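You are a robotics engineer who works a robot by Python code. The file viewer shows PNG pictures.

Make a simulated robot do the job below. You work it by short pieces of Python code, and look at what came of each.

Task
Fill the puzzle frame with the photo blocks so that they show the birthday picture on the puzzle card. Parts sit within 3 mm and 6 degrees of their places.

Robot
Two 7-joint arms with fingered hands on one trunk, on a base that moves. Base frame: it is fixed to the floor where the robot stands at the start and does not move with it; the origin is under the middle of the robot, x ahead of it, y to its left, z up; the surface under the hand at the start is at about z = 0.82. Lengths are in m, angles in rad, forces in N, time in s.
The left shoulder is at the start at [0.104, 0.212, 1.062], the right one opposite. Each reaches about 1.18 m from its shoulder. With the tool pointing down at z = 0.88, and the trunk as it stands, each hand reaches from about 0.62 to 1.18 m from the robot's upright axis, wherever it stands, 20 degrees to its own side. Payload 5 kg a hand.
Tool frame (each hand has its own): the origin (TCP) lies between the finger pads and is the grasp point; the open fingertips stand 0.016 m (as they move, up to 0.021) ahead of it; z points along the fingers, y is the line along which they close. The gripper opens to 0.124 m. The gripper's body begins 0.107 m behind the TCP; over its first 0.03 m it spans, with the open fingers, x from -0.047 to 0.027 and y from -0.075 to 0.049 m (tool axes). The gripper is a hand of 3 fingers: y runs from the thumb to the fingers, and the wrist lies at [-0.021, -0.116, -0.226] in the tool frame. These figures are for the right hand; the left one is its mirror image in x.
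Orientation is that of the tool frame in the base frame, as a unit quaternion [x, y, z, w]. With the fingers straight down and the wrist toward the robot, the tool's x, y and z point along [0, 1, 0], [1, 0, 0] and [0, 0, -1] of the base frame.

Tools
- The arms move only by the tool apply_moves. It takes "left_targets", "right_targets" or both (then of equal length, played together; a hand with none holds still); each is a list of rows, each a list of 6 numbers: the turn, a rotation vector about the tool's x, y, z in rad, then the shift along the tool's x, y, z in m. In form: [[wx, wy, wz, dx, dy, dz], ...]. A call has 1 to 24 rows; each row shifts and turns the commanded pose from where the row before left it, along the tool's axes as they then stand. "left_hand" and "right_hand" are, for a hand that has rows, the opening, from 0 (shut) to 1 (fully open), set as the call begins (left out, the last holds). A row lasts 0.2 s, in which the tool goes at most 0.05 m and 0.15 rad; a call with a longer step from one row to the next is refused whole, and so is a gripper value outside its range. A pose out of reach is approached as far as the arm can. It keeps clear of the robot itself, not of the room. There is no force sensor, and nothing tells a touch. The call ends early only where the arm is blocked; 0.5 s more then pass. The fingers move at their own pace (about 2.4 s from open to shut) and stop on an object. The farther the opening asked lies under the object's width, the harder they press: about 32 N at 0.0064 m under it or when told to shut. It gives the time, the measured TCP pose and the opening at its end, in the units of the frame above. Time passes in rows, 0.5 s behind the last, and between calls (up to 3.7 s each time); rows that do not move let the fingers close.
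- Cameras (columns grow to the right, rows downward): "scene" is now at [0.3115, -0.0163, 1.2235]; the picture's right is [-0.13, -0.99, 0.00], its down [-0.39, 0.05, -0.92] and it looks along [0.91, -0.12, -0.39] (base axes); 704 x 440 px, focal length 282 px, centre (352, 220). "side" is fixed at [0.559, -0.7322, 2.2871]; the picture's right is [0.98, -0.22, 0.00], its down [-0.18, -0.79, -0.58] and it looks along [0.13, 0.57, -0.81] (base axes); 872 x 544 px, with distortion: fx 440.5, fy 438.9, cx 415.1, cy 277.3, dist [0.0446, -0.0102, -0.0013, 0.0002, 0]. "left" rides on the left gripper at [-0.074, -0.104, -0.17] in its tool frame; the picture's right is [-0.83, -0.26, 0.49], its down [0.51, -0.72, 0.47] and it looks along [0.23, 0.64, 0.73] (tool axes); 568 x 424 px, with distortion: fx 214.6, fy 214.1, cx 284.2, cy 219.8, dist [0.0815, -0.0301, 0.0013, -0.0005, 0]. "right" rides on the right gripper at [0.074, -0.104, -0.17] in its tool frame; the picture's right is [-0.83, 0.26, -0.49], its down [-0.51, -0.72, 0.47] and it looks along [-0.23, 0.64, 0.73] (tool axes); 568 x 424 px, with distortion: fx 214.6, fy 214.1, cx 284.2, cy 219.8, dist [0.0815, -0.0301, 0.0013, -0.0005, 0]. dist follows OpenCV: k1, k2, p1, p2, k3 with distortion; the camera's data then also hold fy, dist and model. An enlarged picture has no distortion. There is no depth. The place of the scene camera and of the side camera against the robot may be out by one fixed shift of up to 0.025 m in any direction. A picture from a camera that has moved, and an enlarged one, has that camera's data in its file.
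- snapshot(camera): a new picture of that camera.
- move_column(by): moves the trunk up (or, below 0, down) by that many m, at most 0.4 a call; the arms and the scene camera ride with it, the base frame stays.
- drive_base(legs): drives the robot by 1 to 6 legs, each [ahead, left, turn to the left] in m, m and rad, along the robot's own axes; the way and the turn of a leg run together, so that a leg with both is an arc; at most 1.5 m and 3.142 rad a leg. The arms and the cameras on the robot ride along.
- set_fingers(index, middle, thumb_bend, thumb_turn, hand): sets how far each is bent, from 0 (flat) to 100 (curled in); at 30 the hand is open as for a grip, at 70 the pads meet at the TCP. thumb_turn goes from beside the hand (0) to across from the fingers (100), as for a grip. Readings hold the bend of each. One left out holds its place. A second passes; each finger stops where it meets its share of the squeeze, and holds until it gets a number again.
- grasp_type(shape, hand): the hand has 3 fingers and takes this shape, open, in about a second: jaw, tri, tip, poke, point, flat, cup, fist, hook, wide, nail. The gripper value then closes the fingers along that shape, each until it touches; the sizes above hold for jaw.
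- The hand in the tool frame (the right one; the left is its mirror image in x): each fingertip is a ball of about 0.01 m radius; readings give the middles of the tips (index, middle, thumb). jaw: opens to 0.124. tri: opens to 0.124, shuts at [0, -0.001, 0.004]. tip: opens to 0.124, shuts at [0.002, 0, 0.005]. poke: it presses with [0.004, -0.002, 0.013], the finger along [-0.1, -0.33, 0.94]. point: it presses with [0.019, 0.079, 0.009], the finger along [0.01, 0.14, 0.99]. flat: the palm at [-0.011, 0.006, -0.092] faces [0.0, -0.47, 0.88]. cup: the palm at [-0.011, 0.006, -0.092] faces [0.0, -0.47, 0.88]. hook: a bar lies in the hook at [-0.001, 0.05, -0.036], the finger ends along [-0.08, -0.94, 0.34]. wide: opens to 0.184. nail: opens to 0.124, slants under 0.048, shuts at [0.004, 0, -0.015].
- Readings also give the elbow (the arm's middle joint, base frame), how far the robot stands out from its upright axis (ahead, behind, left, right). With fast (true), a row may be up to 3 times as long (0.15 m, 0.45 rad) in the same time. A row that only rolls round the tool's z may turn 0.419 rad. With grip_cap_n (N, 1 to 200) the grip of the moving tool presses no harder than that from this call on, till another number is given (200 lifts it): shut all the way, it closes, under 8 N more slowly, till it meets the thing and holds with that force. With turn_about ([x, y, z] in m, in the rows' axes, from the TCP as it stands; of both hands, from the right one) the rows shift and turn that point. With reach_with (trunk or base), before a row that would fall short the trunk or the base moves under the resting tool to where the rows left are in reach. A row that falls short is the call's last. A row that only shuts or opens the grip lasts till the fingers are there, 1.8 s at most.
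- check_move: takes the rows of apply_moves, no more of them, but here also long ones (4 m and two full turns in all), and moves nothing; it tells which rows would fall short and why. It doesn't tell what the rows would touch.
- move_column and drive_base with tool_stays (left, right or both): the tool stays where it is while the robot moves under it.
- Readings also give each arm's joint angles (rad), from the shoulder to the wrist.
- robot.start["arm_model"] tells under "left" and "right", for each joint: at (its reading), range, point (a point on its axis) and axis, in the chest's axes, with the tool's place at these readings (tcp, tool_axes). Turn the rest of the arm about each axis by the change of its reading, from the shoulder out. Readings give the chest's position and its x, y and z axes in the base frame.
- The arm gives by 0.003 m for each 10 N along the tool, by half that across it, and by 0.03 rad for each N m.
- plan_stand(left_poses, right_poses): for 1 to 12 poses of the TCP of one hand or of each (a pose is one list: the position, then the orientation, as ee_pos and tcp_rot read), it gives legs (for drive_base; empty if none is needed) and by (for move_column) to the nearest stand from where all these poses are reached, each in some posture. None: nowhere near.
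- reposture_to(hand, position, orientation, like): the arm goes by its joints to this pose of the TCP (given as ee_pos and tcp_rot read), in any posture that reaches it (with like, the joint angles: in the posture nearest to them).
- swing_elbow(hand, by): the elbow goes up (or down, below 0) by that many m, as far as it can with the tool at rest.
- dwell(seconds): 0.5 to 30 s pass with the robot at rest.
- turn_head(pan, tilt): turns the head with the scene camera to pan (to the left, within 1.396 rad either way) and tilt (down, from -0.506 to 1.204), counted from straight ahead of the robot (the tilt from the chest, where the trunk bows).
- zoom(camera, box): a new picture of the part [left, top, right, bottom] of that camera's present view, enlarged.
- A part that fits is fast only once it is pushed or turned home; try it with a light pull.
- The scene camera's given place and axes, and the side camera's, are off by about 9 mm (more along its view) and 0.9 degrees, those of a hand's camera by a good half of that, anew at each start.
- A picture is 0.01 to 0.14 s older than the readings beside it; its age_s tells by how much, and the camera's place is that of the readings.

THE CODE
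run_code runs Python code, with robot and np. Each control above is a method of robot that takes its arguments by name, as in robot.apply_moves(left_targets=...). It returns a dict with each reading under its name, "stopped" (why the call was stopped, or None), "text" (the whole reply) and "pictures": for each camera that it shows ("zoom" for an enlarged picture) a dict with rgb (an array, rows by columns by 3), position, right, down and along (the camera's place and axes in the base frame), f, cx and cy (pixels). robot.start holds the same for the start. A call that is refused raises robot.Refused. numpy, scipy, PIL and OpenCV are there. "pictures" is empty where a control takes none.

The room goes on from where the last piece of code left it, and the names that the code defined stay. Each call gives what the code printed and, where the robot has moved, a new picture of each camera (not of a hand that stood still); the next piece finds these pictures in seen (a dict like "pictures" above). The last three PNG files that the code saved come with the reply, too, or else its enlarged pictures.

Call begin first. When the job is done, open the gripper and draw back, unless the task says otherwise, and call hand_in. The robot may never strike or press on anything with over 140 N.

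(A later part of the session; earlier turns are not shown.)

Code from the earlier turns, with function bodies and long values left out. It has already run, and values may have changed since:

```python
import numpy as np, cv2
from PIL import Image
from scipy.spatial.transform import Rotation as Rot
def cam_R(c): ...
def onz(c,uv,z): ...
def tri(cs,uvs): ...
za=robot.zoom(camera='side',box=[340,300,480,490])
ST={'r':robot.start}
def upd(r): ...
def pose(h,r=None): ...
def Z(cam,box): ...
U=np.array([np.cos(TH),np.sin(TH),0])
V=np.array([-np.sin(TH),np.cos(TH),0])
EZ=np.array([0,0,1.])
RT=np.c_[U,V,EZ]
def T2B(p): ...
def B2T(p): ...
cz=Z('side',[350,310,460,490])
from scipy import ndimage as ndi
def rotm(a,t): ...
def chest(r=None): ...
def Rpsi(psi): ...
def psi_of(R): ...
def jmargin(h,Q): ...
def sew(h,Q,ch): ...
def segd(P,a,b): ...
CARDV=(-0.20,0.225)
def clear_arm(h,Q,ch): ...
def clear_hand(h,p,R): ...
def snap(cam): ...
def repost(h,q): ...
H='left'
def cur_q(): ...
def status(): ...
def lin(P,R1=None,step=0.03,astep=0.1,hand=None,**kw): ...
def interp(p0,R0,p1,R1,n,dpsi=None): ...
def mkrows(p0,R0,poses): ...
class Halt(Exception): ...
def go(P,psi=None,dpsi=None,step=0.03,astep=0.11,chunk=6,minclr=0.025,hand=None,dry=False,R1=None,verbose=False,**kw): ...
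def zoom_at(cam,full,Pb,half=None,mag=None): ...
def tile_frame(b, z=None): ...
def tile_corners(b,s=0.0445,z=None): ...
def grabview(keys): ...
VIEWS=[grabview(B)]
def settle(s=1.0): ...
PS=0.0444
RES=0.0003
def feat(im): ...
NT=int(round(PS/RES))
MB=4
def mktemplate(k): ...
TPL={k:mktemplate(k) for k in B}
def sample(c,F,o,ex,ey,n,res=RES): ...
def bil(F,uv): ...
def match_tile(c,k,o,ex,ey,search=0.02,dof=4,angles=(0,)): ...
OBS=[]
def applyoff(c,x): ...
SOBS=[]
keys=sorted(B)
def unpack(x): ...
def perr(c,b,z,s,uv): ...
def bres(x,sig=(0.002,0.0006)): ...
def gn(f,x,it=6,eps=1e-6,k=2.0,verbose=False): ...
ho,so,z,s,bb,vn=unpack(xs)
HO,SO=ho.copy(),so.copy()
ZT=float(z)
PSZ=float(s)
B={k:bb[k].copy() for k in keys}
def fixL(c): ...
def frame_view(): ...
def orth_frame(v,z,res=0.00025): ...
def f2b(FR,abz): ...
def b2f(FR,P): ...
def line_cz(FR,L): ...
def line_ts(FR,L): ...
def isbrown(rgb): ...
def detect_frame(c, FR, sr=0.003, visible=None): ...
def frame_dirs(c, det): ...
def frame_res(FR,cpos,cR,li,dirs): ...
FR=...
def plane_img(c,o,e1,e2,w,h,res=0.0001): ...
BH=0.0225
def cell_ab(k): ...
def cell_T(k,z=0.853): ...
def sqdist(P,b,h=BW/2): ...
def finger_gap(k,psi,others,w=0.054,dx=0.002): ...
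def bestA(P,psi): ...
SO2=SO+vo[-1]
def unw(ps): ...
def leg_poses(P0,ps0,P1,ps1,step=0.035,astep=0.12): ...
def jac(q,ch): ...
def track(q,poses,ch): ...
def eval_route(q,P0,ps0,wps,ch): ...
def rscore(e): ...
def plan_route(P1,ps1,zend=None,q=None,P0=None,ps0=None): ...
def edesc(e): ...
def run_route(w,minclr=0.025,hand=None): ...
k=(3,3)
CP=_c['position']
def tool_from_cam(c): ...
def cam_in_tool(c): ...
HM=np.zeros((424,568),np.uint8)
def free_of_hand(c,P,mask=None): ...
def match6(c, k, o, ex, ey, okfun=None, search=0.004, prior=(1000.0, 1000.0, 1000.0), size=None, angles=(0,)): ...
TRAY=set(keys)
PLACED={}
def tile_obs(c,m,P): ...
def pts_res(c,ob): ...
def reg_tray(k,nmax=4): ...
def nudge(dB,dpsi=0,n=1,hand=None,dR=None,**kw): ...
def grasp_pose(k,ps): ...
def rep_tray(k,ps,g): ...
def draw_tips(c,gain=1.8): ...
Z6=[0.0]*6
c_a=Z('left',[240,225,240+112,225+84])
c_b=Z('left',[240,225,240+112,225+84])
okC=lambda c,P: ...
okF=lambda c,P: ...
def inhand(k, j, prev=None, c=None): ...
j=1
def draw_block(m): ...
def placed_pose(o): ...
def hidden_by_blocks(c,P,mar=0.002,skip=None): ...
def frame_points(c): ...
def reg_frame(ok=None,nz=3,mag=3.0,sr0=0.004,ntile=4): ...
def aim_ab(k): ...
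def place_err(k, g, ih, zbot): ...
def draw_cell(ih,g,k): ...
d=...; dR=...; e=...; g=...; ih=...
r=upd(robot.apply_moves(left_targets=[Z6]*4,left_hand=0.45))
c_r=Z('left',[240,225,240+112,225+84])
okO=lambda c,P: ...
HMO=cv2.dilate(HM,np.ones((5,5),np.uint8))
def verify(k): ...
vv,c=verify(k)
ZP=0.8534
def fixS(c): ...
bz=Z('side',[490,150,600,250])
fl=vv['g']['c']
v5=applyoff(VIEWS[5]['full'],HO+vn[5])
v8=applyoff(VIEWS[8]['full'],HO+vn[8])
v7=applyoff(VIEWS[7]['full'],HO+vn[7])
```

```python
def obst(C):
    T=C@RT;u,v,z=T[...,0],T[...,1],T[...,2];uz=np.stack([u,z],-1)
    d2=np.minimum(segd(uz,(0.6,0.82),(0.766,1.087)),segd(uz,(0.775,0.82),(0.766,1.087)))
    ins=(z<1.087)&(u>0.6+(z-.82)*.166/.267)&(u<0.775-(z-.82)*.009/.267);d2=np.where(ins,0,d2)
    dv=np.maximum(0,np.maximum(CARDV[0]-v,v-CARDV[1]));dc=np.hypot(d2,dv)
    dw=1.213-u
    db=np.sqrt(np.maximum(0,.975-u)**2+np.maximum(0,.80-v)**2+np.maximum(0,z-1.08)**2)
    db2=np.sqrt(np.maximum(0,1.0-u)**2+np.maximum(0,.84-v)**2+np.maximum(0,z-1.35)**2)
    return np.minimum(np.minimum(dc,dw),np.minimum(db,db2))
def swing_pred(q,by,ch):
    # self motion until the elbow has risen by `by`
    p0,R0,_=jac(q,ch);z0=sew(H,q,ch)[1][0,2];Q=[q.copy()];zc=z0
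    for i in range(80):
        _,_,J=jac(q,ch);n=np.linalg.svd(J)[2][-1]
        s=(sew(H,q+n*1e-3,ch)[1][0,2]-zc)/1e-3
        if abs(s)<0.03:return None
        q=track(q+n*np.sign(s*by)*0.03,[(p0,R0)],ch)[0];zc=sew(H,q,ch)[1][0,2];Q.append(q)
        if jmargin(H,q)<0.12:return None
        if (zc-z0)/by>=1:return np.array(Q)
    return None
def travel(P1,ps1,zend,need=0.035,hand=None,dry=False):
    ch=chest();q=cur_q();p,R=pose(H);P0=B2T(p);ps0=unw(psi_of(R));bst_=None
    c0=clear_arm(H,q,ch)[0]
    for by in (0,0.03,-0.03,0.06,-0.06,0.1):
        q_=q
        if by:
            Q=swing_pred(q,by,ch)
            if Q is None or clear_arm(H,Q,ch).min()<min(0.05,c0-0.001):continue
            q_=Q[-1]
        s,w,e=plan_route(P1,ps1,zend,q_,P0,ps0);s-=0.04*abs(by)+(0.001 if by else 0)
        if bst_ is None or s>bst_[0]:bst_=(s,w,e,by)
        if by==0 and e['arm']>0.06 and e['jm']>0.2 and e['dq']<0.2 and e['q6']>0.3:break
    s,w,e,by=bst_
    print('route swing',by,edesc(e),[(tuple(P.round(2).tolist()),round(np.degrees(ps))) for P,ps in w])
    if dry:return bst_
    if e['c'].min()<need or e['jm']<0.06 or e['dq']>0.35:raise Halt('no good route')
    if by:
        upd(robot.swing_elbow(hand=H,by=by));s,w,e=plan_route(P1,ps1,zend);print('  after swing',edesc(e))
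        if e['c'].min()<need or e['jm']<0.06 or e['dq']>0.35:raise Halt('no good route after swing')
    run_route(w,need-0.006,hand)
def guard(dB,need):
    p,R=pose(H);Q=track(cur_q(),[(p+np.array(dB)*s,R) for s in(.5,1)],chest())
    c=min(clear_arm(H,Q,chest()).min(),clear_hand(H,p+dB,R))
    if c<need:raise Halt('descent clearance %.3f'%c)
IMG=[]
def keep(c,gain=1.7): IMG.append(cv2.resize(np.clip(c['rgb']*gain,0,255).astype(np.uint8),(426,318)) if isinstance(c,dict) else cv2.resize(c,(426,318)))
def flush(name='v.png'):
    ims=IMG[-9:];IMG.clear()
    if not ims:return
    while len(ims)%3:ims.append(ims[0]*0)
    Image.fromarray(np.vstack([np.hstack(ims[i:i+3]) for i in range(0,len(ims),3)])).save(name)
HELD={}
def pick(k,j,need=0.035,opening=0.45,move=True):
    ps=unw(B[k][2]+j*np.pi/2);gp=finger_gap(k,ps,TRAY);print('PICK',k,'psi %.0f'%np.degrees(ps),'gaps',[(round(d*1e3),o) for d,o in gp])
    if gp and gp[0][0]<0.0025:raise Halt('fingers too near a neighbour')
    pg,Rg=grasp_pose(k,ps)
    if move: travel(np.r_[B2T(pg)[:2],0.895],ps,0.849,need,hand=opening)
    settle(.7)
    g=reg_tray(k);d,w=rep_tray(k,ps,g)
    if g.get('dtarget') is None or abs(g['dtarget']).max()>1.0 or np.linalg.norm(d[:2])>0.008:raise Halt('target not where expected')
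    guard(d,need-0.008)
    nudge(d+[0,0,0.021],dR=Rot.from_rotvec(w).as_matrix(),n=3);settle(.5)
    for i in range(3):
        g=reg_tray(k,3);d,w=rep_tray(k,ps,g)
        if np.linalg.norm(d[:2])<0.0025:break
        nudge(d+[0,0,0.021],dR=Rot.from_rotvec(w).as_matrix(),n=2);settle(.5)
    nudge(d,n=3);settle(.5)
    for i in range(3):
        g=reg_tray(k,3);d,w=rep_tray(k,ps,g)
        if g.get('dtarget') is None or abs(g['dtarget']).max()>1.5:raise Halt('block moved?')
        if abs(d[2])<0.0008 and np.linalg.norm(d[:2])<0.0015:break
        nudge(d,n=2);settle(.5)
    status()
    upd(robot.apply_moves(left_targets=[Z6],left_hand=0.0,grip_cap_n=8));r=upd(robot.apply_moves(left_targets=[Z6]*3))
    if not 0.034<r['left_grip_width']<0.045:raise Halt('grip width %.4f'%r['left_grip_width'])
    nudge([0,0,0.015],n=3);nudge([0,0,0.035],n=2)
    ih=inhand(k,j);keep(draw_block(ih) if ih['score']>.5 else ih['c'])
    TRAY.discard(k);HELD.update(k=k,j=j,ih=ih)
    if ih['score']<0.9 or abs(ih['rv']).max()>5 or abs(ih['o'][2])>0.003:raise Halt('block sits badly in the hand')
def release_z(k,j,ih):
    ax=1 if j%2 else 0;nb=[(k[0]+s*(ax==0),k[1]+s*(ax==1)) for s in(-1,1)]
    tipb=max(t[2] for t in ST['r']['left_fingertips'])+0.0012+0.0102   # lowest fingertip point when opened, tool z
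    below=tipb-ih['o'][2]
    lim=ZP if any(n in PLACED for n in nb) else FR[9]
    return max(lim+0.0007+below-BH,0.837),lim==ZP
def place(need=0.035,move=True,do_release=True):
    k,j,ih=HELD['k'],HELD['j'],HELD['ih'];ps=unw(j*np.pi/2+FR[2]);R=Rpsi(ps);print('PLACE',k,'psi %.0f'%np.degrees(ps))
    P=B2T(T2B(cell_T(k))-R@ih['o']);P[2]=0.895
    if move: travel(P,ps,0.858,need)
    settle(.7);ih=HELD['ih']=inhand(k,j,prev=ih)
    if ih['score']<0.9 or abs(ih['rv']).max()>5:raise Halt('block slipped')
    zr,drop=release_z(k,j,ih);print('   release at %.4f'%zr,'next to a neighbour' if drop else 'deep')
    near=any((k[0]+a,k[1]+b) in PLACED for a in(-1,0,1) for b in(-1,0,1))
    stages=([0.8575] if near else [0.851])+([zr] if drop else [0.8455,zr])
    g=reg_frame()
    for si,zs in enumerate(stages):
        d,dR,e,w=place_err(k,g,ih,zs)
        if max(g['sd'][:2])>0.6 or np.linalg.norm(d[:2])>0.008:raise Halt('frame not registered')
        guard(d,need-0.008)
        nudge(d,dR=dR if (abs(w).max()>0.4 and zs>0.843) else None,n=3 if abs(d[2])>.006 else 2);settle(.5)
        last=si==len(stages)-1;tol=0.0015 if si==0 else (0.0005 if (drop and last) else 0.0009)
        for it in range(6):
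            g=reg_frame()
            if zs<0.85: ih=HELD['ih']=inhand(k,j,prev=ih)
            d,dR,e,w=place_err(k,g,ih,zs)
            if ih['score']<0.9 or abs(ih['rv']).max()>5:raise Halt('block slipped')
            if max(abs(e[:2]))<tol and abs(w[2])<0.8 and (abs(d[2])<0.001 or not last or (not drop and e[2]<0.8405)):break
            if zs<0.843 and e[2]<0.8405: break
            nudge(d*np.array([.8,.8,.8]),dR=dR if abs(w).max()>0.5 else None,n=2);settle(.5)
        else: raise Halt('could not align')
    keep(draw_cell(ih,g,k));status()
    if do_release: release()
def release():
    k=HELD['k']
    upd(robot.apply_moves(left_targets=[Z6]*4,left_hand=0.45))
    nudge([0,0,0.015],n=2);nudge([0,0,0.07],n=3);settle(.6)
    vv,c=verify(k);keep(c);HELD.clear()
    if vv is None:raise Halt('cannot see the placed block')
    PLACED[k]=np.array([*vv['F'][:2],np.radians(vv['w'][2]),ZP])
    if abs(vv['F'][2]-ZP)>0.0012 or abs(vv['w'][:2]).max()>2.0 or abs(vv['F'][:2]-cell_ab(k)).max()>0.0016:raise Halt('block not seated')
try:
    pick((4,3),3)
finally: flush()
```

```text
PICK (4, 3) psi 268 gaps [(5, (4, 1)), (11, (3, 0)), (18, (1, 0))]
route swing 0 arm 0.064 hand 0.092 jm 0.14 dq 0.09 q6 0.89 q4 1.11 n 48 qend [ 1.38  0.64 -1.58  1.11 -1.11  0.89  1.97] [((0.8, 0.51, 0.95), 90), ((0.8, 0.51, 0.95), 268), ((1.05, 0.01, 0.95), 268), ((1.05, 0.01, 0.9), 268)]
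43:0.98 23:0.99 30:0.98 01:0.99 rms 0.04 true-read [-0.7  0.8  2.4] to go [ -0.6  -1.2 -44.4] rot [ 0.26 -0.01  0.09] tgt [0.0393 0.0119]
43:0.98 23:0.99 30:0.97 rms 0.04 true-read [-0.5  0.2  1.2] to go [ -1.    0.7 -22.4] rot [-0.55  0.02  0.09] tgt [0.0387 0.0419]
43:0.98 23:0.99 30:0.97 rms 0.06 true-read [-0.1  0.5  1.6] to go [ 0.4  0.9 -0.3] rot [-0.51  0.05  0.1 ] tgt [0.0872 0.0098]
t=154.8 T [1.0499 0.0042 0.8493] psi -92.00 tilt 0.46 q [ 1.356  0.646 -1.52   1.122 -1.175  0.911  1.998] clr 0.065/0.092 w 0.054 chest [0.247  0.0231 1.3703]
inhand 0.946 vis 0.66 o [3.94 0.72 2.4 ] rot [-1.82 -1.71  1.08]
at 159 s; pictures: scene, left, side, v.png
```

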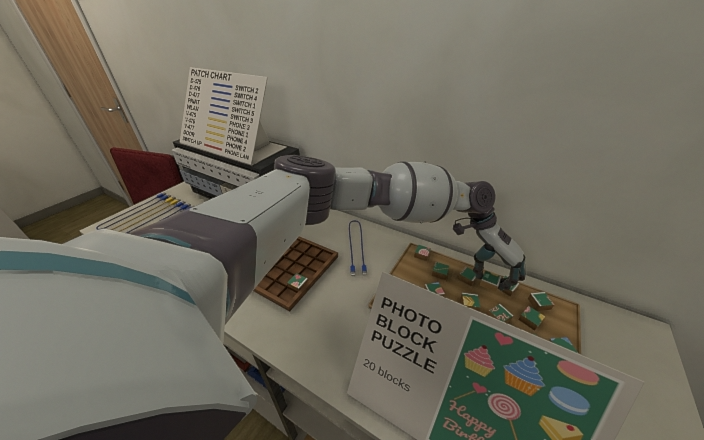

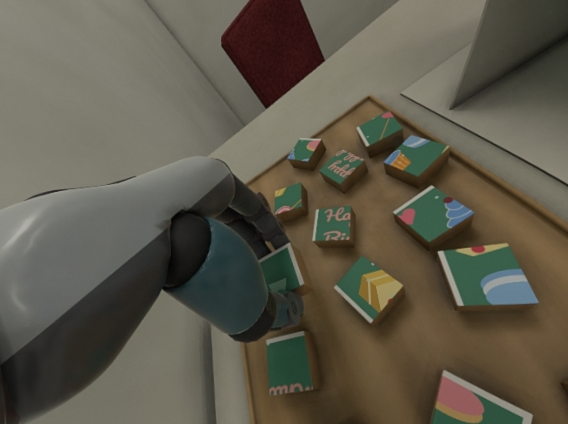

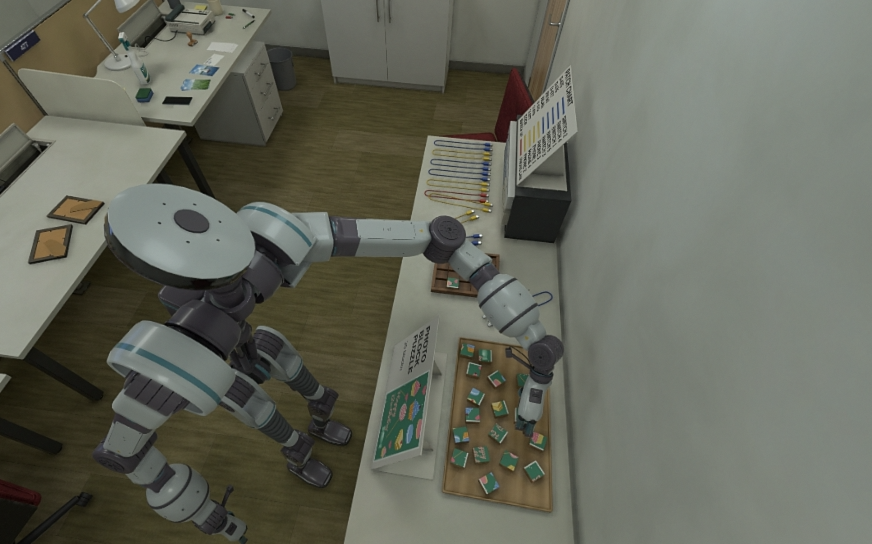

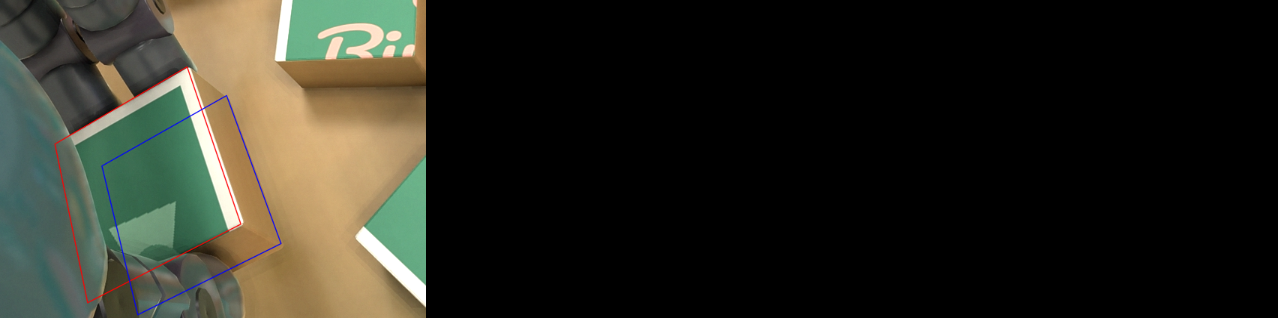

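```python
n=NT+2*MB;rs_=RES*PSZ/PS;RGBT={};PADT=10
for kk in keys:
    cand=[]
    for i,k_,c,m in OBS:
        if k_!=kk or m['score']<0.965:continue
        c2=applyoff(c,HO+vn[i]);o_,ex,ey=tile_frame(B[kk]);d=c2['position']-o_;dist=np.linalg.norm(d)
        if not free_of_hand(c2,tile_corners(B[kk],0.046)).all():continue
        cand.append((c['f']/dist*(d[2]/dist)**1.5,c2,m))
    for k_,c,m in SOBS:
        if k_==kk:cand.append((600,applyoff(c,SO),m))
    cand.sort(key=lambda x:-x[0]);ims=[];ws=[]
    for q_,c2,m in cand[:3]:
        if q_<0.6*cand[0][0]:break
        o_,ex,ey=tile_frame(B[kk]);o2=onz(c2,m['uv'][:1],ZT)[0]
        im,_=sample(c2,c2['rgb'].astype(np.float32),o2,ex,ey,n+2*PADT,rs_);ims.append(im/im[20:-20,20:-20].mean()*90);ws.append(q_)
    RGBT[kk]=np.average(ims,0,ws);print(kk,[int(w) for w in ws],end='; ')
def tshow(kk):
    im=cv2.resize(np.clip(RGBT[kk]*1.5,0,255).astype(np.uint8),None,fx=1.5,fy=1.5,interpolation=cv2.INTER_CUBIC);a=int((MB+PADT)*1.5);b=im.shape[0]-a-1
    for x in(a,b):
        for s in (0,im.shape[0]-14):im[x,s:s+14]=(255,0,0);im[s:s+14,x]=(255,0,0)
    return im
Image.fromarray(np.vstack([np.hstack([tshow((r_,c_)) for c_ in range(4)]) for r_ in range(5)])).save('t.png')
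# outline of each picture in its template (mm from centre)
for kk in keys:
    F=feat(RGBT[kk]);N=F.shape[0];out=[]
    for Fi in (F,F[:,::-1],F.transpose(1,0,2),F.transpose(1,0,2)[:,::-1]):
        gr=np.linalg.norm(ndi.gaussian_filter1d(Fi[25:-25],1.0,axis=1,order=1),axis=-1).mean(0);a=MB+PADT;jx=a-4+np.argmax(gr[a-4:a+4])
        dd=0.5*(gr[jx-1]-gr[jx+1])/(gr[jx-1]-2*gr[jx]+gr[jx+1]);out.append(((N-1)/2-jx-dd)*rs_*1e3)
    print(kk,np.round(out,2))
```

```text
(0, 0) [3111, 3003, 2800]; (0, 1) [2919, 2574, 2345]; (0, 2) [1428]; (0, 3) [3286, 3201, 3068]; (1, 0) [2925, 2079]; (1, 1) [2653, 2622, 2517]; (1, 2) [2516, 1805, 1637]; (1, 3) [3186, 3029, 2888]; (2, 0) [1414, 1269]; (2, 1) [2412, 1996, 1868]; (2, 2) [2133]; (2, 3) [2973, 2953, 2620]; (3, 0) [3030, 2801]; (3, 1) [600]; (3, 2) [2823, 2505, 2269]; (3, 3) [2490, 2223, 1964]; (4, 0) [600]; (4, 1) [2927, 2738, 2730]; (4, 2) [2733, 2573, 2394]; (4, 3) [3142, 2931]; (0, 0) [21.84 21.68 21.79 21.66]
(0, 1) [21.9  21.55 21.83 21.82]
(0, 2) [21.53 21.99 21.63 22.02]
(0, 3) [21.66 21.88 21.71 21.71]
(1, 0) [21.92 21.64 21.68 21.62]
(1, 1) [21.72 21.83 21.61 21.77]
(1, 2) [21.92 21.64 21.71 21.94]
(1, 3) [21.69 21.84 21.75 21.75]
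(2, 0) [21.67 21.71 21.22 21.95]
(2, 1) [21.61 21.81 21.76 21.56]
(2, 2) [21.82 21.66 21.6  21.66]
(2, 3) [21.6  21.85 21.54 21.89]
(3, 0) [21.9  21.48 21.5  21.85]
(3, 1) [21.61 21.85 21.39 22.16]
(3, 2) [21.6  21.68 21.76 21.61]
(3, 3) [21.31 22.18 21.37 21.99]
(4, 0) [21.72 21.93 21.44 22.1 ]
(4, 1) [21.63 21.62 21.17 22.29]
(4, 2) [21.68 21.68 21.36 22.14]
(4, 3) [21.5  21.96 21.49 21.94]
at 159 s; pictures: t.png
```

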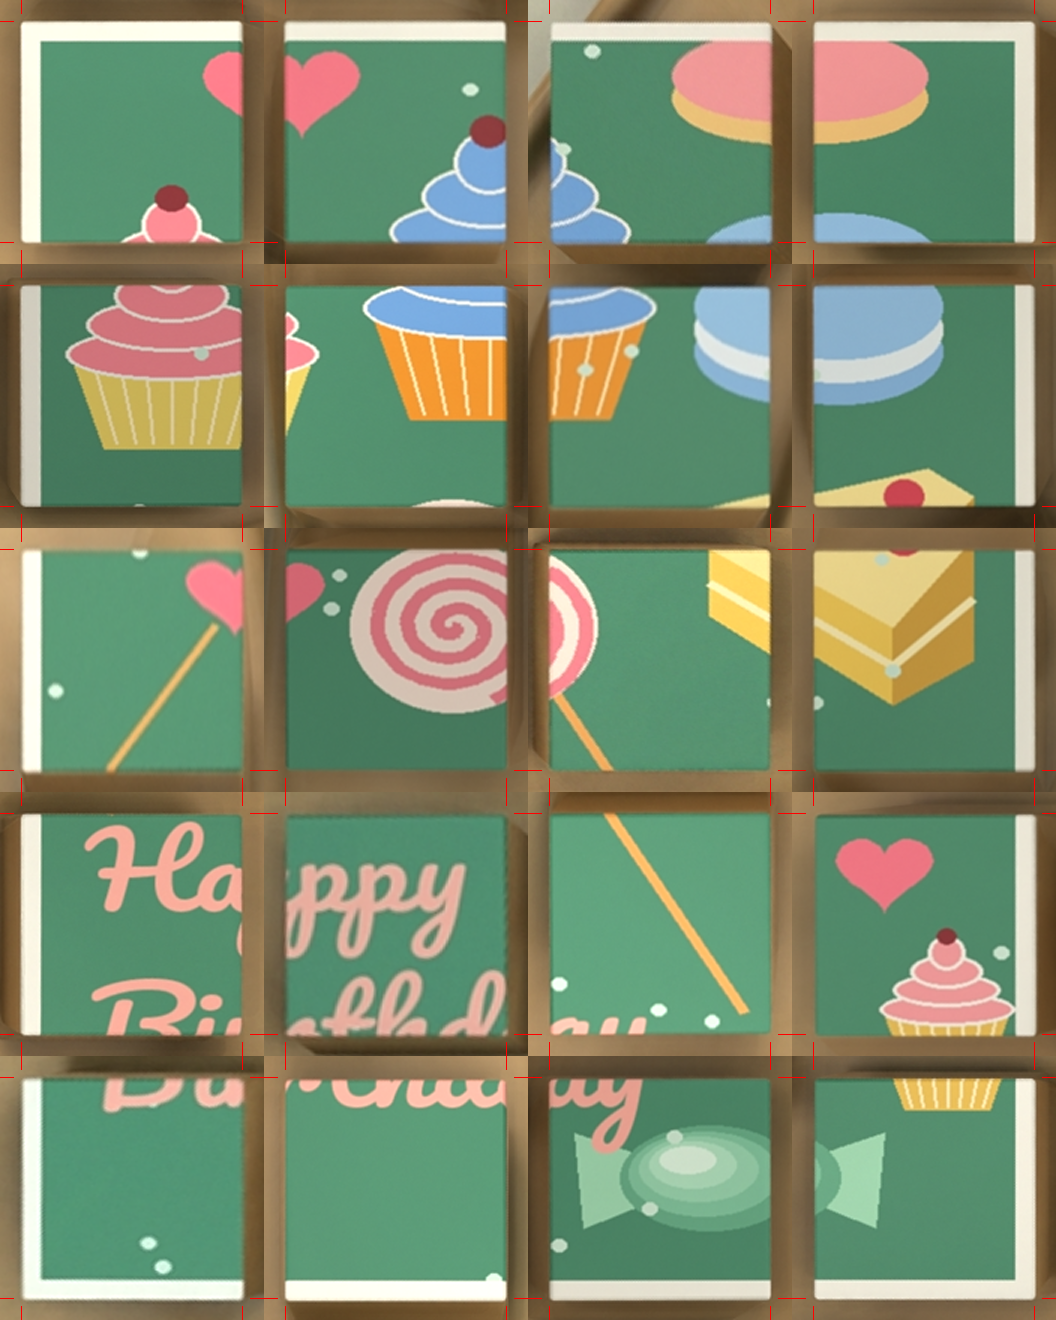

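```python
def outline_off(rgb):
    F=feat(rgb);N=F.shape[0];out=[]
    for Fi in (F,F[:,::-1],F.transpose(1,0,2),F.transpose(1,0,2)[:,::-1]):
        gr=np.linalg.norm(ndi.gaussian_filter1d(Fi[25:-25],1.0,axis=1,order=1),axis=-1).mean(0);a=MB+PADT;jx=a-4+np.argmax(gr[a-4:a+4])
        dd=0.5*(gr[jx-1]-gr[jx+1])/(gr[jx-1]-2*gr[jx]+gr[jx+1]);out.append(((N-1)/2-jx-dd))
    return (out[1]-out[0])/2,(out[3]-out[2])/2
def set_tpl(kk,rgb):
    dx,dy=outline_off(rgb);RGBC[kk]=ndi.shift(rgb,(-dy,-dx,0),order=3,mode='nearest')[PADT:-PADT,PADT:-PADT].astype(np.float32)
    TPL[kk]=cv2.GaussianBlur(feat(RGBC[kk]),(0,0),0.6)
    return dx*rs_,dy*rs_
RGBC={};TPL0=dict(TPL);B0={kk:B[kk].copy() for kk in B}
for kk in keys:
    dx,dy=set_tpl(kk,RGBT[kk]);o_,ex,ey=tile_frame(B0[kk]);sh=B2T(dx*ex+dy*ey)[:2];B[kk][:2]=B0[kk][:2]+sh
    if kk in PLACED: PLACED[kk][:2]+=[-dy,-dx]
def hand_tpl(k,j):
    T=RGBC[k].copy();gcol=np.array([42,42,40],np.float32)
    if j==0:T[:MB]=gcol
    if j==1:T[:,:MB]=gcol
    if j==2:T[-MB:]=gcol
    if j==3:T[:,-MB:]=gcol
    return cv2.GaussianBlur(feat(T),(0,0),0.6)
_inh=inhand
def inhand(k,j,prev=None,c=None):
    sv=TPL[k];TPL[k]=hand_tpl(k,j)
    try: return _inh(k,j,prev,c)
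    finally: TPL[k]=sv
ih=inhand((3,3),1,c=c_a);ih=inhand((3,3),1,c=c_b);keep(draw_block(ih))
ih=inhand((4,3),3);ih=inhand((4,3),3,prev=ih);Image.fromarray(cv2.resize(draw_block(ih),None,fx=2,fy=2)).save('v.png');IMG.clear()
print(ST['r']['left_fingertips'],PLACED)
```

```text
inhand 0.991 vis 0.65 o [ 2.52 -1.75 -1.61] rot [-0.16  0.45  0.92]
inhand 0.992 vis 0.65 o [ 2.51 -1.72 -1.51] rot [-0.26  0.71  0.9 ]
inhand 0.991 vis 0.64 o [ 1.51 -2.46 -3.45] rot [0.16 0.32 0.26]
inhand 0.991 vis 0.64 o [ 1.45 -2.56 -3.63] rot [0.21 0.29 0.24]
[[-0.0085, 0.0286, 0.0046], [0.0156, 0.0288, 0.0051], [0.0005, -0.0318, 0.0039]] {(3, 3): array([-0.0475, -0.0715, -0.0005,  0.8534])}
at 159 s; pictures: v.png
```

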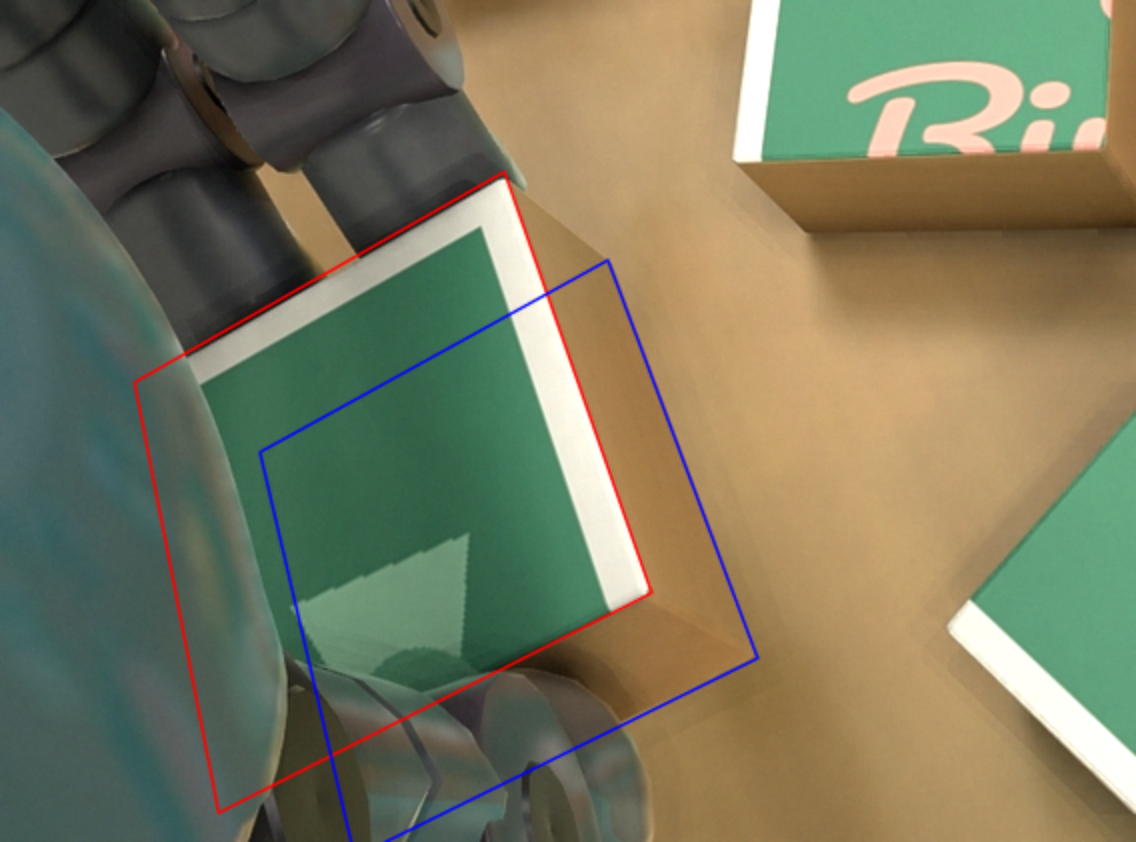

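```python
_inh2=inhand
def inhand(k,j,prev=None,c=None,z0=None):
    import io,contextlib
    pv=None if prev is None else dict(o=prev['ofree'],R=prev['R'])
    with contextlib.redirect_stdout(io.StringIO()): m=_inh2(k,j,pv,c)
    if m['score']<=0.5: print('inhand FAILED');return m
    m['ofree']=m['o'].copy();m['bias']=(z0-m['o'][2]) if z0 is not None else prev['bias']
    v=m['o']-CP;m['o']=m['o']+v/v[2]*m['bias']
    t=np.array(ST['r']['left_fingertips']);ym=((t[0,1]+t[1,1])/2+t[2,1])/2
    print('inhand %.3f o'%m['score'],(m['o']*1e3).round(2),'rot',m['rv'].round(2),'bias %.1f tipsmid %.1f w %.1f'%(m['bias']*1e3,ym*1e3,ST['r']['left_grip_width']*1e3))
    return m
def verify(k):
    sv=np.array([*cell_ab(k),0,ZP]);PLACED.pop(k,None)
    b=np.r_[cell_T(k)[:2],FR[2]]
    def ok2(c,P):
        old=dict(PLACED);PLACED.clear();PLACED[k]=sv;h=hidden_by_blocks(c,P);PLACED.clear();PLACED.update(old);return okO(c,P)&~h
    g=reg_frame(ok=ok2);c=zoom_at('left',g['c'],tile_corners(b,0.075,ZP));c=applyoff(fixL(c),g['x'])
    m=match6(c,k,*tile_frame(b,ZP),okfun=okO,search=0.006,prior=(3,3,3))
    print('  ',g['txt'])
    if m['score']<0.5: print('verify failed',m['score']);return None,c
    F=b2f(FR,onz(c,m['uv'][:1],ZP))[0];F[2]=m['o'][2];Rw=rotm([0,0,1],FR[2])@np.c_[-V,-U,-EZ];w=np.degrees(B2T(Rot.from_matrix(m['R']@Rw.T).as_rotvec()))
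    print('   placed %s score %.3f vis %.2f off'%(k,m['score'],m['vis']),((F[:2]-cell_ab(k))*1e3).round(2),'z %.4f rot'%F[2],w.round(2))
    return dict(F=F,w=w,m=m,g=g),c
def release():
    k=HELD['k']
    upd(robot.apply_moves(left_targets=[Z6]*4,left_hand=0.45))
    nudge([0,0,0.015],n=2);nudge([0,0,0.08],n=3);settle(.6)
    vv,c=verify(k);keep(c);HELD.clear()
    if vv is None:raise Halt('cannot see the placed block')
    PLACED[k]=np.array([*vv['F'][:2],np.radians(vv['w'][2]),ZP])
    if abs(vv['F'][2]-ZP)>0.003 or abs(vv['w'][:2]).max()>2.0 or abs(vv['F'][:2]-cell_ab(k)).max()>0.0016:raise Halt('block not seated')
def pick(k,j,need=0.035,opening=0.45,move=True,mingap=0.0025):
    ps=unw(B[k][2]+j*np.pi/2);gp=finger_gap(k,ps,TRAY,w=opening*.12);print('PICK',k,'psi %.0f'%np.degrees(ps),'gaps',[(round(d*1e3),o) for d,o in gp])
    if gp and gp[0][0]<mingap:raise Halt('fingers too near a neighbour')
    pg,Rg=grasp_pose(k,ps)
    if move: travel(np.r_[B2T(pg)[:2],0.895],ps,0.849,need,hand=opening)
    settle(.7)
    g=reg_tray(k);d,w=rep_tray(k,ps,g)
    if g.get('dtarget') is None or abs(g['dtarget']).max()>1.0 or np.linalg.norm(d[:2])>0.008:raise Halt('target not where expected')
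    guard(d,need-0.008)
    nudge(d+[0,0,0.021],dR=Rot.from_rotvec(w).as_matrix(),n=3);settle(.5)
    for i in range(3):
        g=reg_tray(k,3);d,w=rep_tray(k,ps,g)
        if np.linalg.norm(d[:2])<0.0025:break
        nudge(d+[0,0,0.021],dR=Rot.from_rotvec(w).as_matrix(),n=2);settle(.5)
    nudge(d,n=3);settle(.5)
    for i in range(4):
        g=reg_tray(k,3);d,w=rep_tray(k,ps,g)
        if g.get('dtarget') is None or abs(g['dtarget']).max()>1.5:raise Halt('block moved?')
        if (abs(d[2])<0.0008 and np.linalg.norm(d[:2])<0.0015) or i==3:break
        nudge(d*.8,n=2);settle(.5)
    status();z0=(g['R'].T@(T2B([*B[k][:2],ZT])-g['p']))[2]
    upd(robot.apply_moves(left_targets=[Z6],left_hand=0.0,grip_cap_n=8));r=upd(robot.apply_moves(left_targets=[Z6]*3))
    if not 0.034<r['left_grip_width']<0.045:raise Halt('grip width %.4f'%r['left_grip_width'])
    ih=inhand(k,j,z0=z0)
    if ih['score']<0.9: keep(ih['c']);raise Halt('cannot see the block in the hand')
    nudge([0,0,0.015],n=3);nudge([0,0,0.035],n=2)
    ih=inhand(k,j,prev=ih);keep(draw_block(ih) if ih['score']>.5 else ih['c'])
    TRAY.discard(k);HELD.update(k=k,j=j,ih=ih)
    if ih['score']<0.9 or abs(ih['rv']).max()>5 or abs(ih['o'][2])>0.004:raise Halt('block sits badly in the hand')
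HELD['ih']=inhand((4,3),3,z0=-0.0012)
try:
    place()
finally: flush()
```

```text
inhand 0.991 o [ 2.56 -1.18 -1.2 ] rot [0.13 0.24 0.27] bias 2.3 tipsmid -1.6 w 39.1
PLACE (4, 3) psi 270
route swing 0 arm 0.063 hand 0.078 jm 0.70 dq 0.08 q6 0.88 q4 1.23 n 23 qend [ 1.2   1.66 -1.72  1.68 -0.76  0.88  1.3 ] [((1.05, 0.0, 0.95), 268), ((0.75, 0.51, 0.95), 270), ((0.75, 0.51, 0.9), 270)]
inhand 0.995 o [ 2.73 -1.16 -0.25] rot [-0.46  0.28 -0.19] bias 2.3 tipsmid -1.9 w 38.2
   release at 0.8375 deep
   edges 54/49 med 0.06 tiles  [] sd [0.21 0.15 0.42] true-read [0.3 0.2 0.6]
   bottom off a -0.88 b -0.56 z 0.8735  rot to go [ 0.1   0.04 -0.36]
   edges 54/54 med 0.05 tiles  [] sd [0.23 0.12 0.42] true-read [0.  0.5 0.8]
   bottom off a -1.12 b 1.48 z 0.8573  rot to go [ 0.12  0.01 -0.37]
   edges 54/54 med 0.05 tiles  [] sd [0.23 0.12 0.42] true-read [0.  0.5 0.8]
   bottom off a -1.12 b 1.48 z 0.8573  rot to go [ 0.12  0.01 -0.37]
inhand 0.993 o [ 2.68 -1.22 -0.36] rot [-0.45  0.31 -0.19] bias 2.3 tipsmid -1.9 w 38.2
   edges 54/57 med 0.06 tiles  [] sd [0.23 0.11 0.4 ] true-read [0.4 0.4 1. ]
   bottom off a 0.51 b 0.39 z 0.8449  rot to go [ 0.08  0.07 -0.37]
   edges 54/57 med 0.06 tiles  [] sd [0.23 0.11 0.4 ] true-read [0.4 0.4 1. ]
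   bottom off a 0.51 b 0.39 z 0.8449  rot to go [ 0.08  0.07 -0.37]
inhand 0.994 o [ 2.97 -0.81 -0.57] rot [ 0.02  0.44 -0.24] bias 2.3 tipsmid -1.4 w 38.2
   edges 57/53 med 0.07 tiles  [] sd [0.24 0.12 0.4 ] true-read [1.  0.3 1.1]
   bottom off a 0.67 b 0.21 z 0.8395  rot to go [-0.18  0.14 -0.42]
t=171.4 T [0.7488 0.5105 0.8603] psi -90.02 tilt 0.16 q [ 1.175  1.655 -1.684  1.681 -0.759  0.881  1.306] clr 0.152/0.212 w 0.0382 chest [0.2466 0.0228 1.3705]
   edges 65/61 med 0.05 tiles  [] sd [0.16 0.21 0.31] true-read [-0.4  0.6  0.3]
   placed (4, 3) score 0.989 vis 0.89 off [ 0.26 -0.01] z 0.8548 rot [-0.28  0.53 -0.4 ]
at 176 s; pictures: scene, left, side, v.png
```

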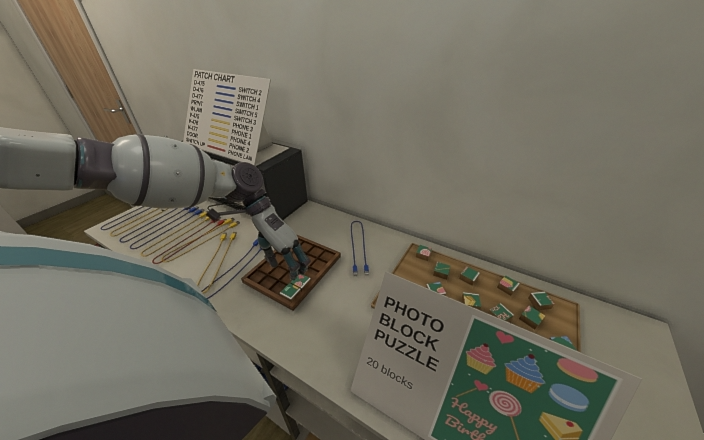

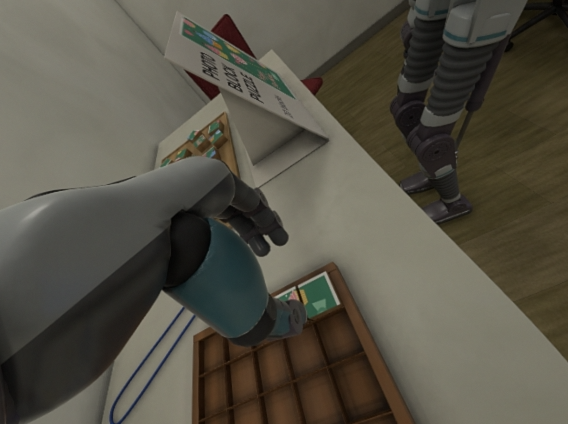

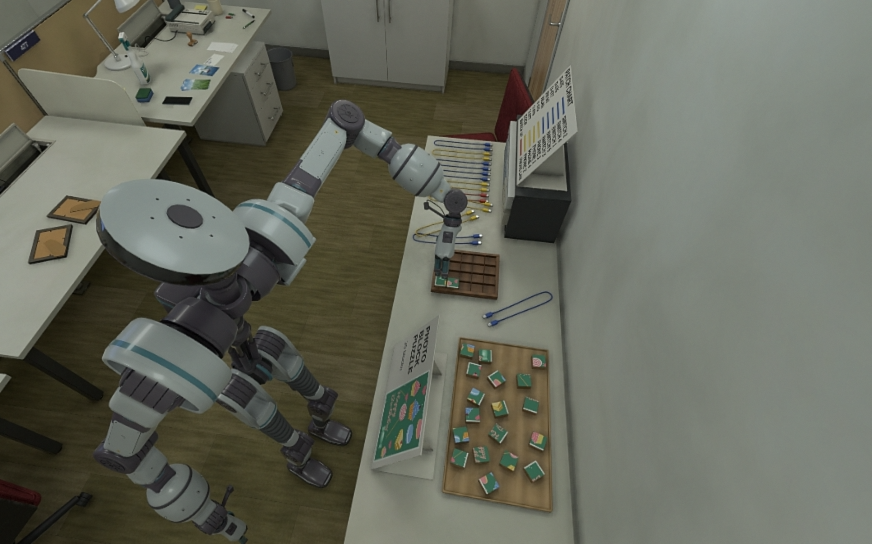

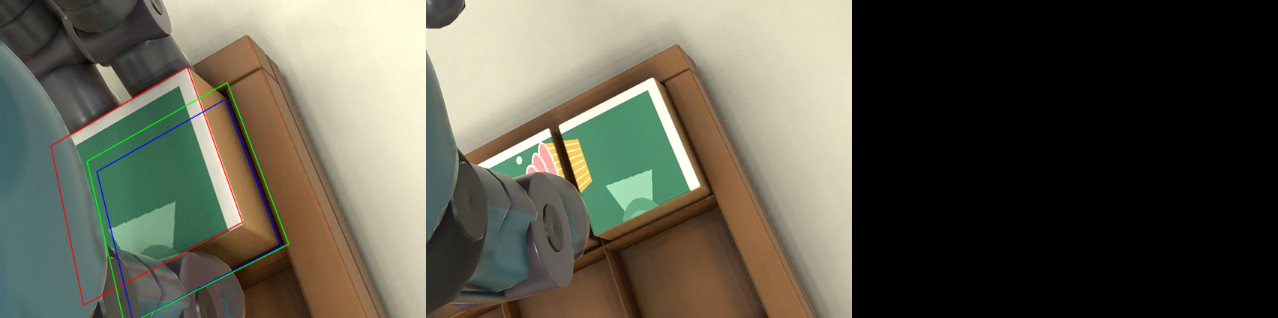

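```python
def aim_ab(k):
    ab=cell_ab(k).copy();s=0.00025
    if k[0]==0:ab[0]-=s
    if k[0]==4:ab[0]+=s
    if k[1]==0:ab[1]-=s
    if k[1]==3:ab[1]+=s
    return ab
try:
    pick((0,3),3);place()
finally: flush()
```

```text
PICK (0, 3) psi 130 gaps [(11, (0, 0)), (13, (4, 2)), (35, (2, 3))]
route swing -0.03 arm 0.088 hand 0.078 jm 0.22 dq 0.08 q6 1.14 q4 1.16 n 26 qend [ 1.57  0.51 -2.04  1.16 -1.44  1.68  0.03] [((0.9, 0.4, 0.95), 200), ((0.98, 0.14, 0.95), 130), ((0.98, 0.14, 0.9), 130)]
  after swing arm 0.088 hand 0.078 jm 0.19 dq 0.08 q6 1.13 q4 1.16 n 26 qend [ 1.55  0.52 -1.98  1.16 -1.48  1.71  0.03]
03:1.00 32:1.00 21:1.00 rms 0.03 true-read [-0.4 -1.   2.2] to go [  0.    2.4 -45.1] rot [ 0.05  0.33 -0.33] tgt [-0.0063 -0.0413]
03:0.99 32:0.99 21:1.00 rms 0.03 true-read [-0.7 -0.5  1.5] to go [  0.1   0.9 -23. ] rot [ 0.33 -0.12  0.17] tgt [-0.0197 -0.0282]
03:1.00 32:0.99 21:1.00 rms 0.04 true-read [ 0.4 -1.1  1.6] to go [-1.  -1.1  0.1] rot [ 0.29 -0.04  0.18] tgt [ 0.0095 -0.0361]
t=189.8 T [0.9818 0.1413 0.8488] psi 130.05 tilt 0.32 q [ 1.587  0.545 -1.972  1.201 -1.487  1.712  0.049] clr 0.091/0.077 w 0.0559 chest [0.2476 0.0236 1.3696]
inhand 0.990 o [ 3.61  0.3  -1.62] rot [ 0.88  0.19 -0.21] bias 0.9 tipsmid -0.7 w 41.2
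inhand 0.991 o [ 3.6   0.29 -1.6 ] rot [ 0.77  0.31 -0.11] bias 0.9 tipsmid -0.7 w 41.2
PLACE (0, 3) psi 270
route swing 0 arm 0.087 hand 0.078 jm 0.19 dq 0.07 q6 1.08 q4 1.17 n 28 qend [ 1.49  1.3  -1.91  1.17 -0.64  1.08  1.26] [((0.98, 0.14, 0.95), 130), ((0.9, 0.4, 0.95), 200), ((0.94, 0.51, 0.95), 270), ((0.94, 0.51, 0.9), 270)]
inhand 0.996 o [ 3.57  0.03 -1.39] rot [ 0.67 -0.45  0.91] bias 0.9 tipsmid -0.9 w 40.1
   release at 0.8389 deep
   edges 109/114 med 0.04 tiles 33:0.99 43:0.98 [0.7, 0.47] sd [0.08 0.11 0.15] true-read [-0.6 -0.1  0.1]
   bottom off a -0.51 b 0.90 z 0.8729  rot to go [-0.85 -0.38  0.74]
   edges 87/102 med 0.05 tiles 33:0.98 [0.84] sd [0.06 0.1  0.15] true-read [-1.   0.7  0.8]
   bottom off a -1.32 b 0.52 z 0.8505  rot to go [-0.24 -0.09  0.02]
   edges 87/102 med 0.05 tiles 33:0.98 [0.84] sd [0.06 0.1  0.15] true-read [-1.   0.7  0.8]
   bottom off a -1.32 b 0.52 z 0.8505  rot to go [-0.24 -0.09  0.02]
inhand 0.995 o [ 3.31 -0.25 -1.12] rot [ 0.71 -1.49 -0.67] bias 0.9 tipsmid -0.7 w 39.2
   edges 82/96 med 0.05 tiles 33:0.98 [0.88] sd [0.06 0.09 0.15] true-read [ 0.4  0.4 -0.4]
   bottom off a -0.84 b 0.32 z 0.8455  rot to go [-0.27 -1.13 -1.57]
inhand 0.995 o [ 3.27 -0.24 -1.12] rot [ 0.3  -0.83  0.1 ] bias 0.9 tipsmid -0.3 w 39.1
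   edges 83/88 med 0.06 tiles 33:0.98 [0.87] sd [0.06 0.1  0.15] true-read [-0.9  0.1 -0.5]
   bottom off a 0.65 b -0.54 z 0.8456  rot to go [0.4  0.6  0.93]
inhand 0.995 o [ 3.27 -0.24 -1.13] rot [ 0.31 -0.81  0.11] bias 0.9 tipsmid -0.3 w 39.1
   edges 83/89 med 0.06 tiles 33:0.98 [0.85] sd [0.06 0.1  0.15] true-read [-1.3  0.8 -0.9]
   bottom off a 0.40 b -0.15 z 0.8465  rot to go [-0.03  0.31  0.22]
   edges 83/89 med 0.06 tiles 33:0.98 [0.85] sd [0.06 0.1  0.15] true-read [-1.3  0.8 -0.9]
   bottom off a 0.40 b -0.15 z 0.8465  rot to go [-0.03  0.31  0.22]
inhand 0.995 o [ 3.25 -0.31 -1.14] rot [ 0.24 -0.97  0.21] bias 0.9 tipsmid -0.3 w 39.1
   edges 78/86 med 0.06 tiles 33:0.98 [0.91] sd [0.06 0.1  0.15] true-read [-1.   1.   0.7]
   bottom off a 0.77 b -0.59 z 0.8394  rot to go [ 0.11  0.15 -0.16]
t=210.8 T [0.9394 0.5087 0.86  ] psi -89.91 tilt 1.15 q [ 1.484  1.311 -1.892  1.182 -0.637  1.07   1.255] clr 0.098/0.166 w 0.0391 chest [0.2479 0.0221 1.3695]
   edges 127/145 med 0.04 tiles 33:0.99 43:0.98 [0.45, 0.37] sd [0.14 0.18 0.16] true-read [-1.9  0.4 -1. ]
   placed (0, 3) score 0.995 vis 0.90 off [0.15 0.  ] z 0.8555 rot [0.56 0.1  0.02]
at 215 s; pictures: scene, left, side, v.png
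```

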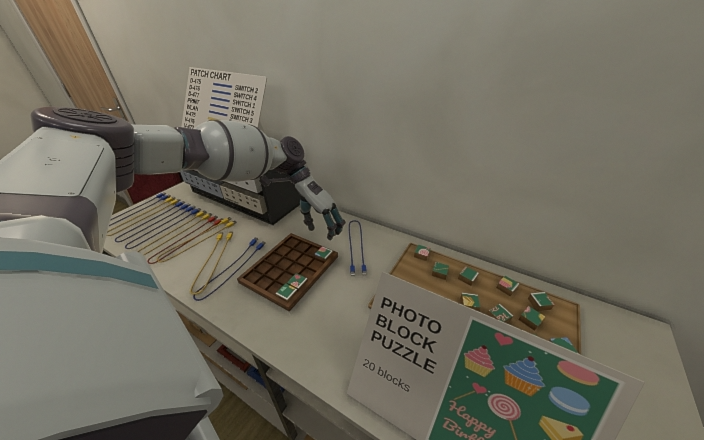

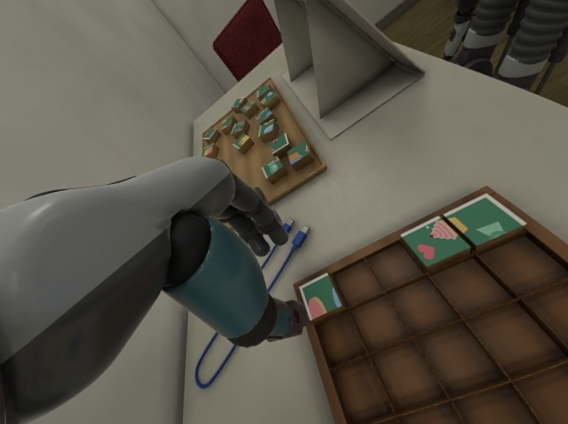

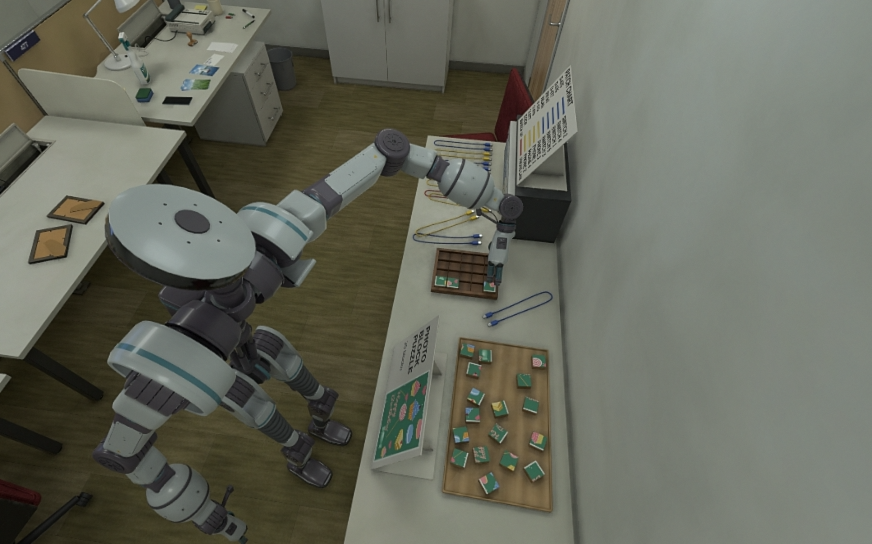

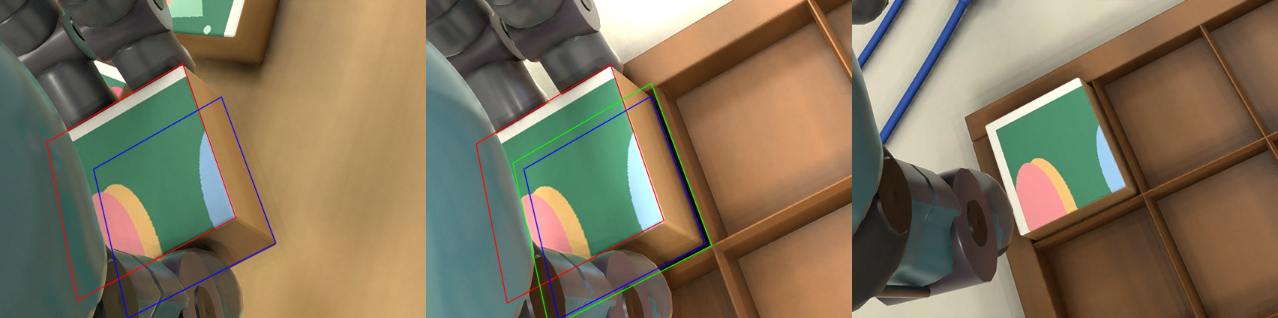

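```python
def reg_side():
    sfull=snap('side');c=fixS(zoom_at('side',fixS(sfull),T2B([[0.847,0.582,0.845]]),mag=6))
    x=np.zeros(3);vis=lambda c_,P0:not hidden_by_blocks(c_,P0)[0]
    for sr in (0.003,0.0015,0.001):
        F_=FR.copy();F_[:3]+=x;det=detect_frame(c,F_,sr,visible=vis);li,dd=frame_dirs(c,det)
        def f(x):
            F2=FR.copy();F2[:3]+=x;return frame_res(F2,c['position'],cam_R(c),li,dd)/0.0004
        x,rs,J=gn(f,x,10,k=0.5)
    F_=FR.copy();F_[:3]+=x
    print('side: frame shift',(x*[1e3,1e3,57.3]).round(2),'n',len(li),'med %.2f'%(np.median(abs(rs))*.4))
    return c,F_
cs_,FS=reg_side();g=reg_frame(ok=okO,ntile=0);print(g['txt'])
for o in PLACED:
    b,z=placed_pose(o);m=match6(cs_,o,*tile_frame(b,z),search=0.003,prior=(.1,.1,.1))
    c=applyoff(fixL(zoom_at('left',g['c'],tile_corners(b,0.07,z))),g['x']);m2=match6(c,o,*tile_frame(b,z),okfun=okO,search=0.004,prior=(2,.5,.5))
    zz=np.linspace(.851,.857,61);A_=np.array([b2f(FS,onz(cs_,m['uv'][:1],z_))[0] for z_ in zz]);B_=np.array([b2f(FR,onz(c,m2['uv'][:1],z_))[0] for z_ in zz])
    i=np.argmin(np.linalg.norm(A_-B_,axis=1));print(o,round(m['score'],3),round(m2['score'],3),'z %.4f'%zz[i],((A_[i,:2]-cell_ab(o))*1e3).round(2),((B_[i,:2]-cell_ab(o))*1e3).round(2),'stored',((PLACED[o][:2]-cell_ab(o))*1e3).round(2),'zfree %.4f'%m2['o'][2])
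Image.fromarray(np.clip(cs_['rgb']*1.6,0,255).astype(np.uint8)).save('v.png')
```

```text
side: frame shift [-0.1   0.03 -0.03] n 145 med 0.09
edges 133/146 med 0.03 tiles  [] sd [0.14 0.18 0.16] true-read [-1.8  0.5 -1. ]
(3, 3) 0.966 0.986 z 0.8542 [ 0.35 -1.  ] [ 0.03 -0.91] stored [-0.17 -0.47] zfree 0.8548
(4, 3) 0.957 0.98 z 0.8542 [0.13 0.15] [-0.13  0.28] stored [ 0.26 -0.01] zfree 0.8551
(0, 3) 0.951 0.996 z 0.8540 [-0.14  0.22] [0.01 0.24] stored [0.15 0.  ] zfree 0.8553
at 215 s; pictures: v.png
```

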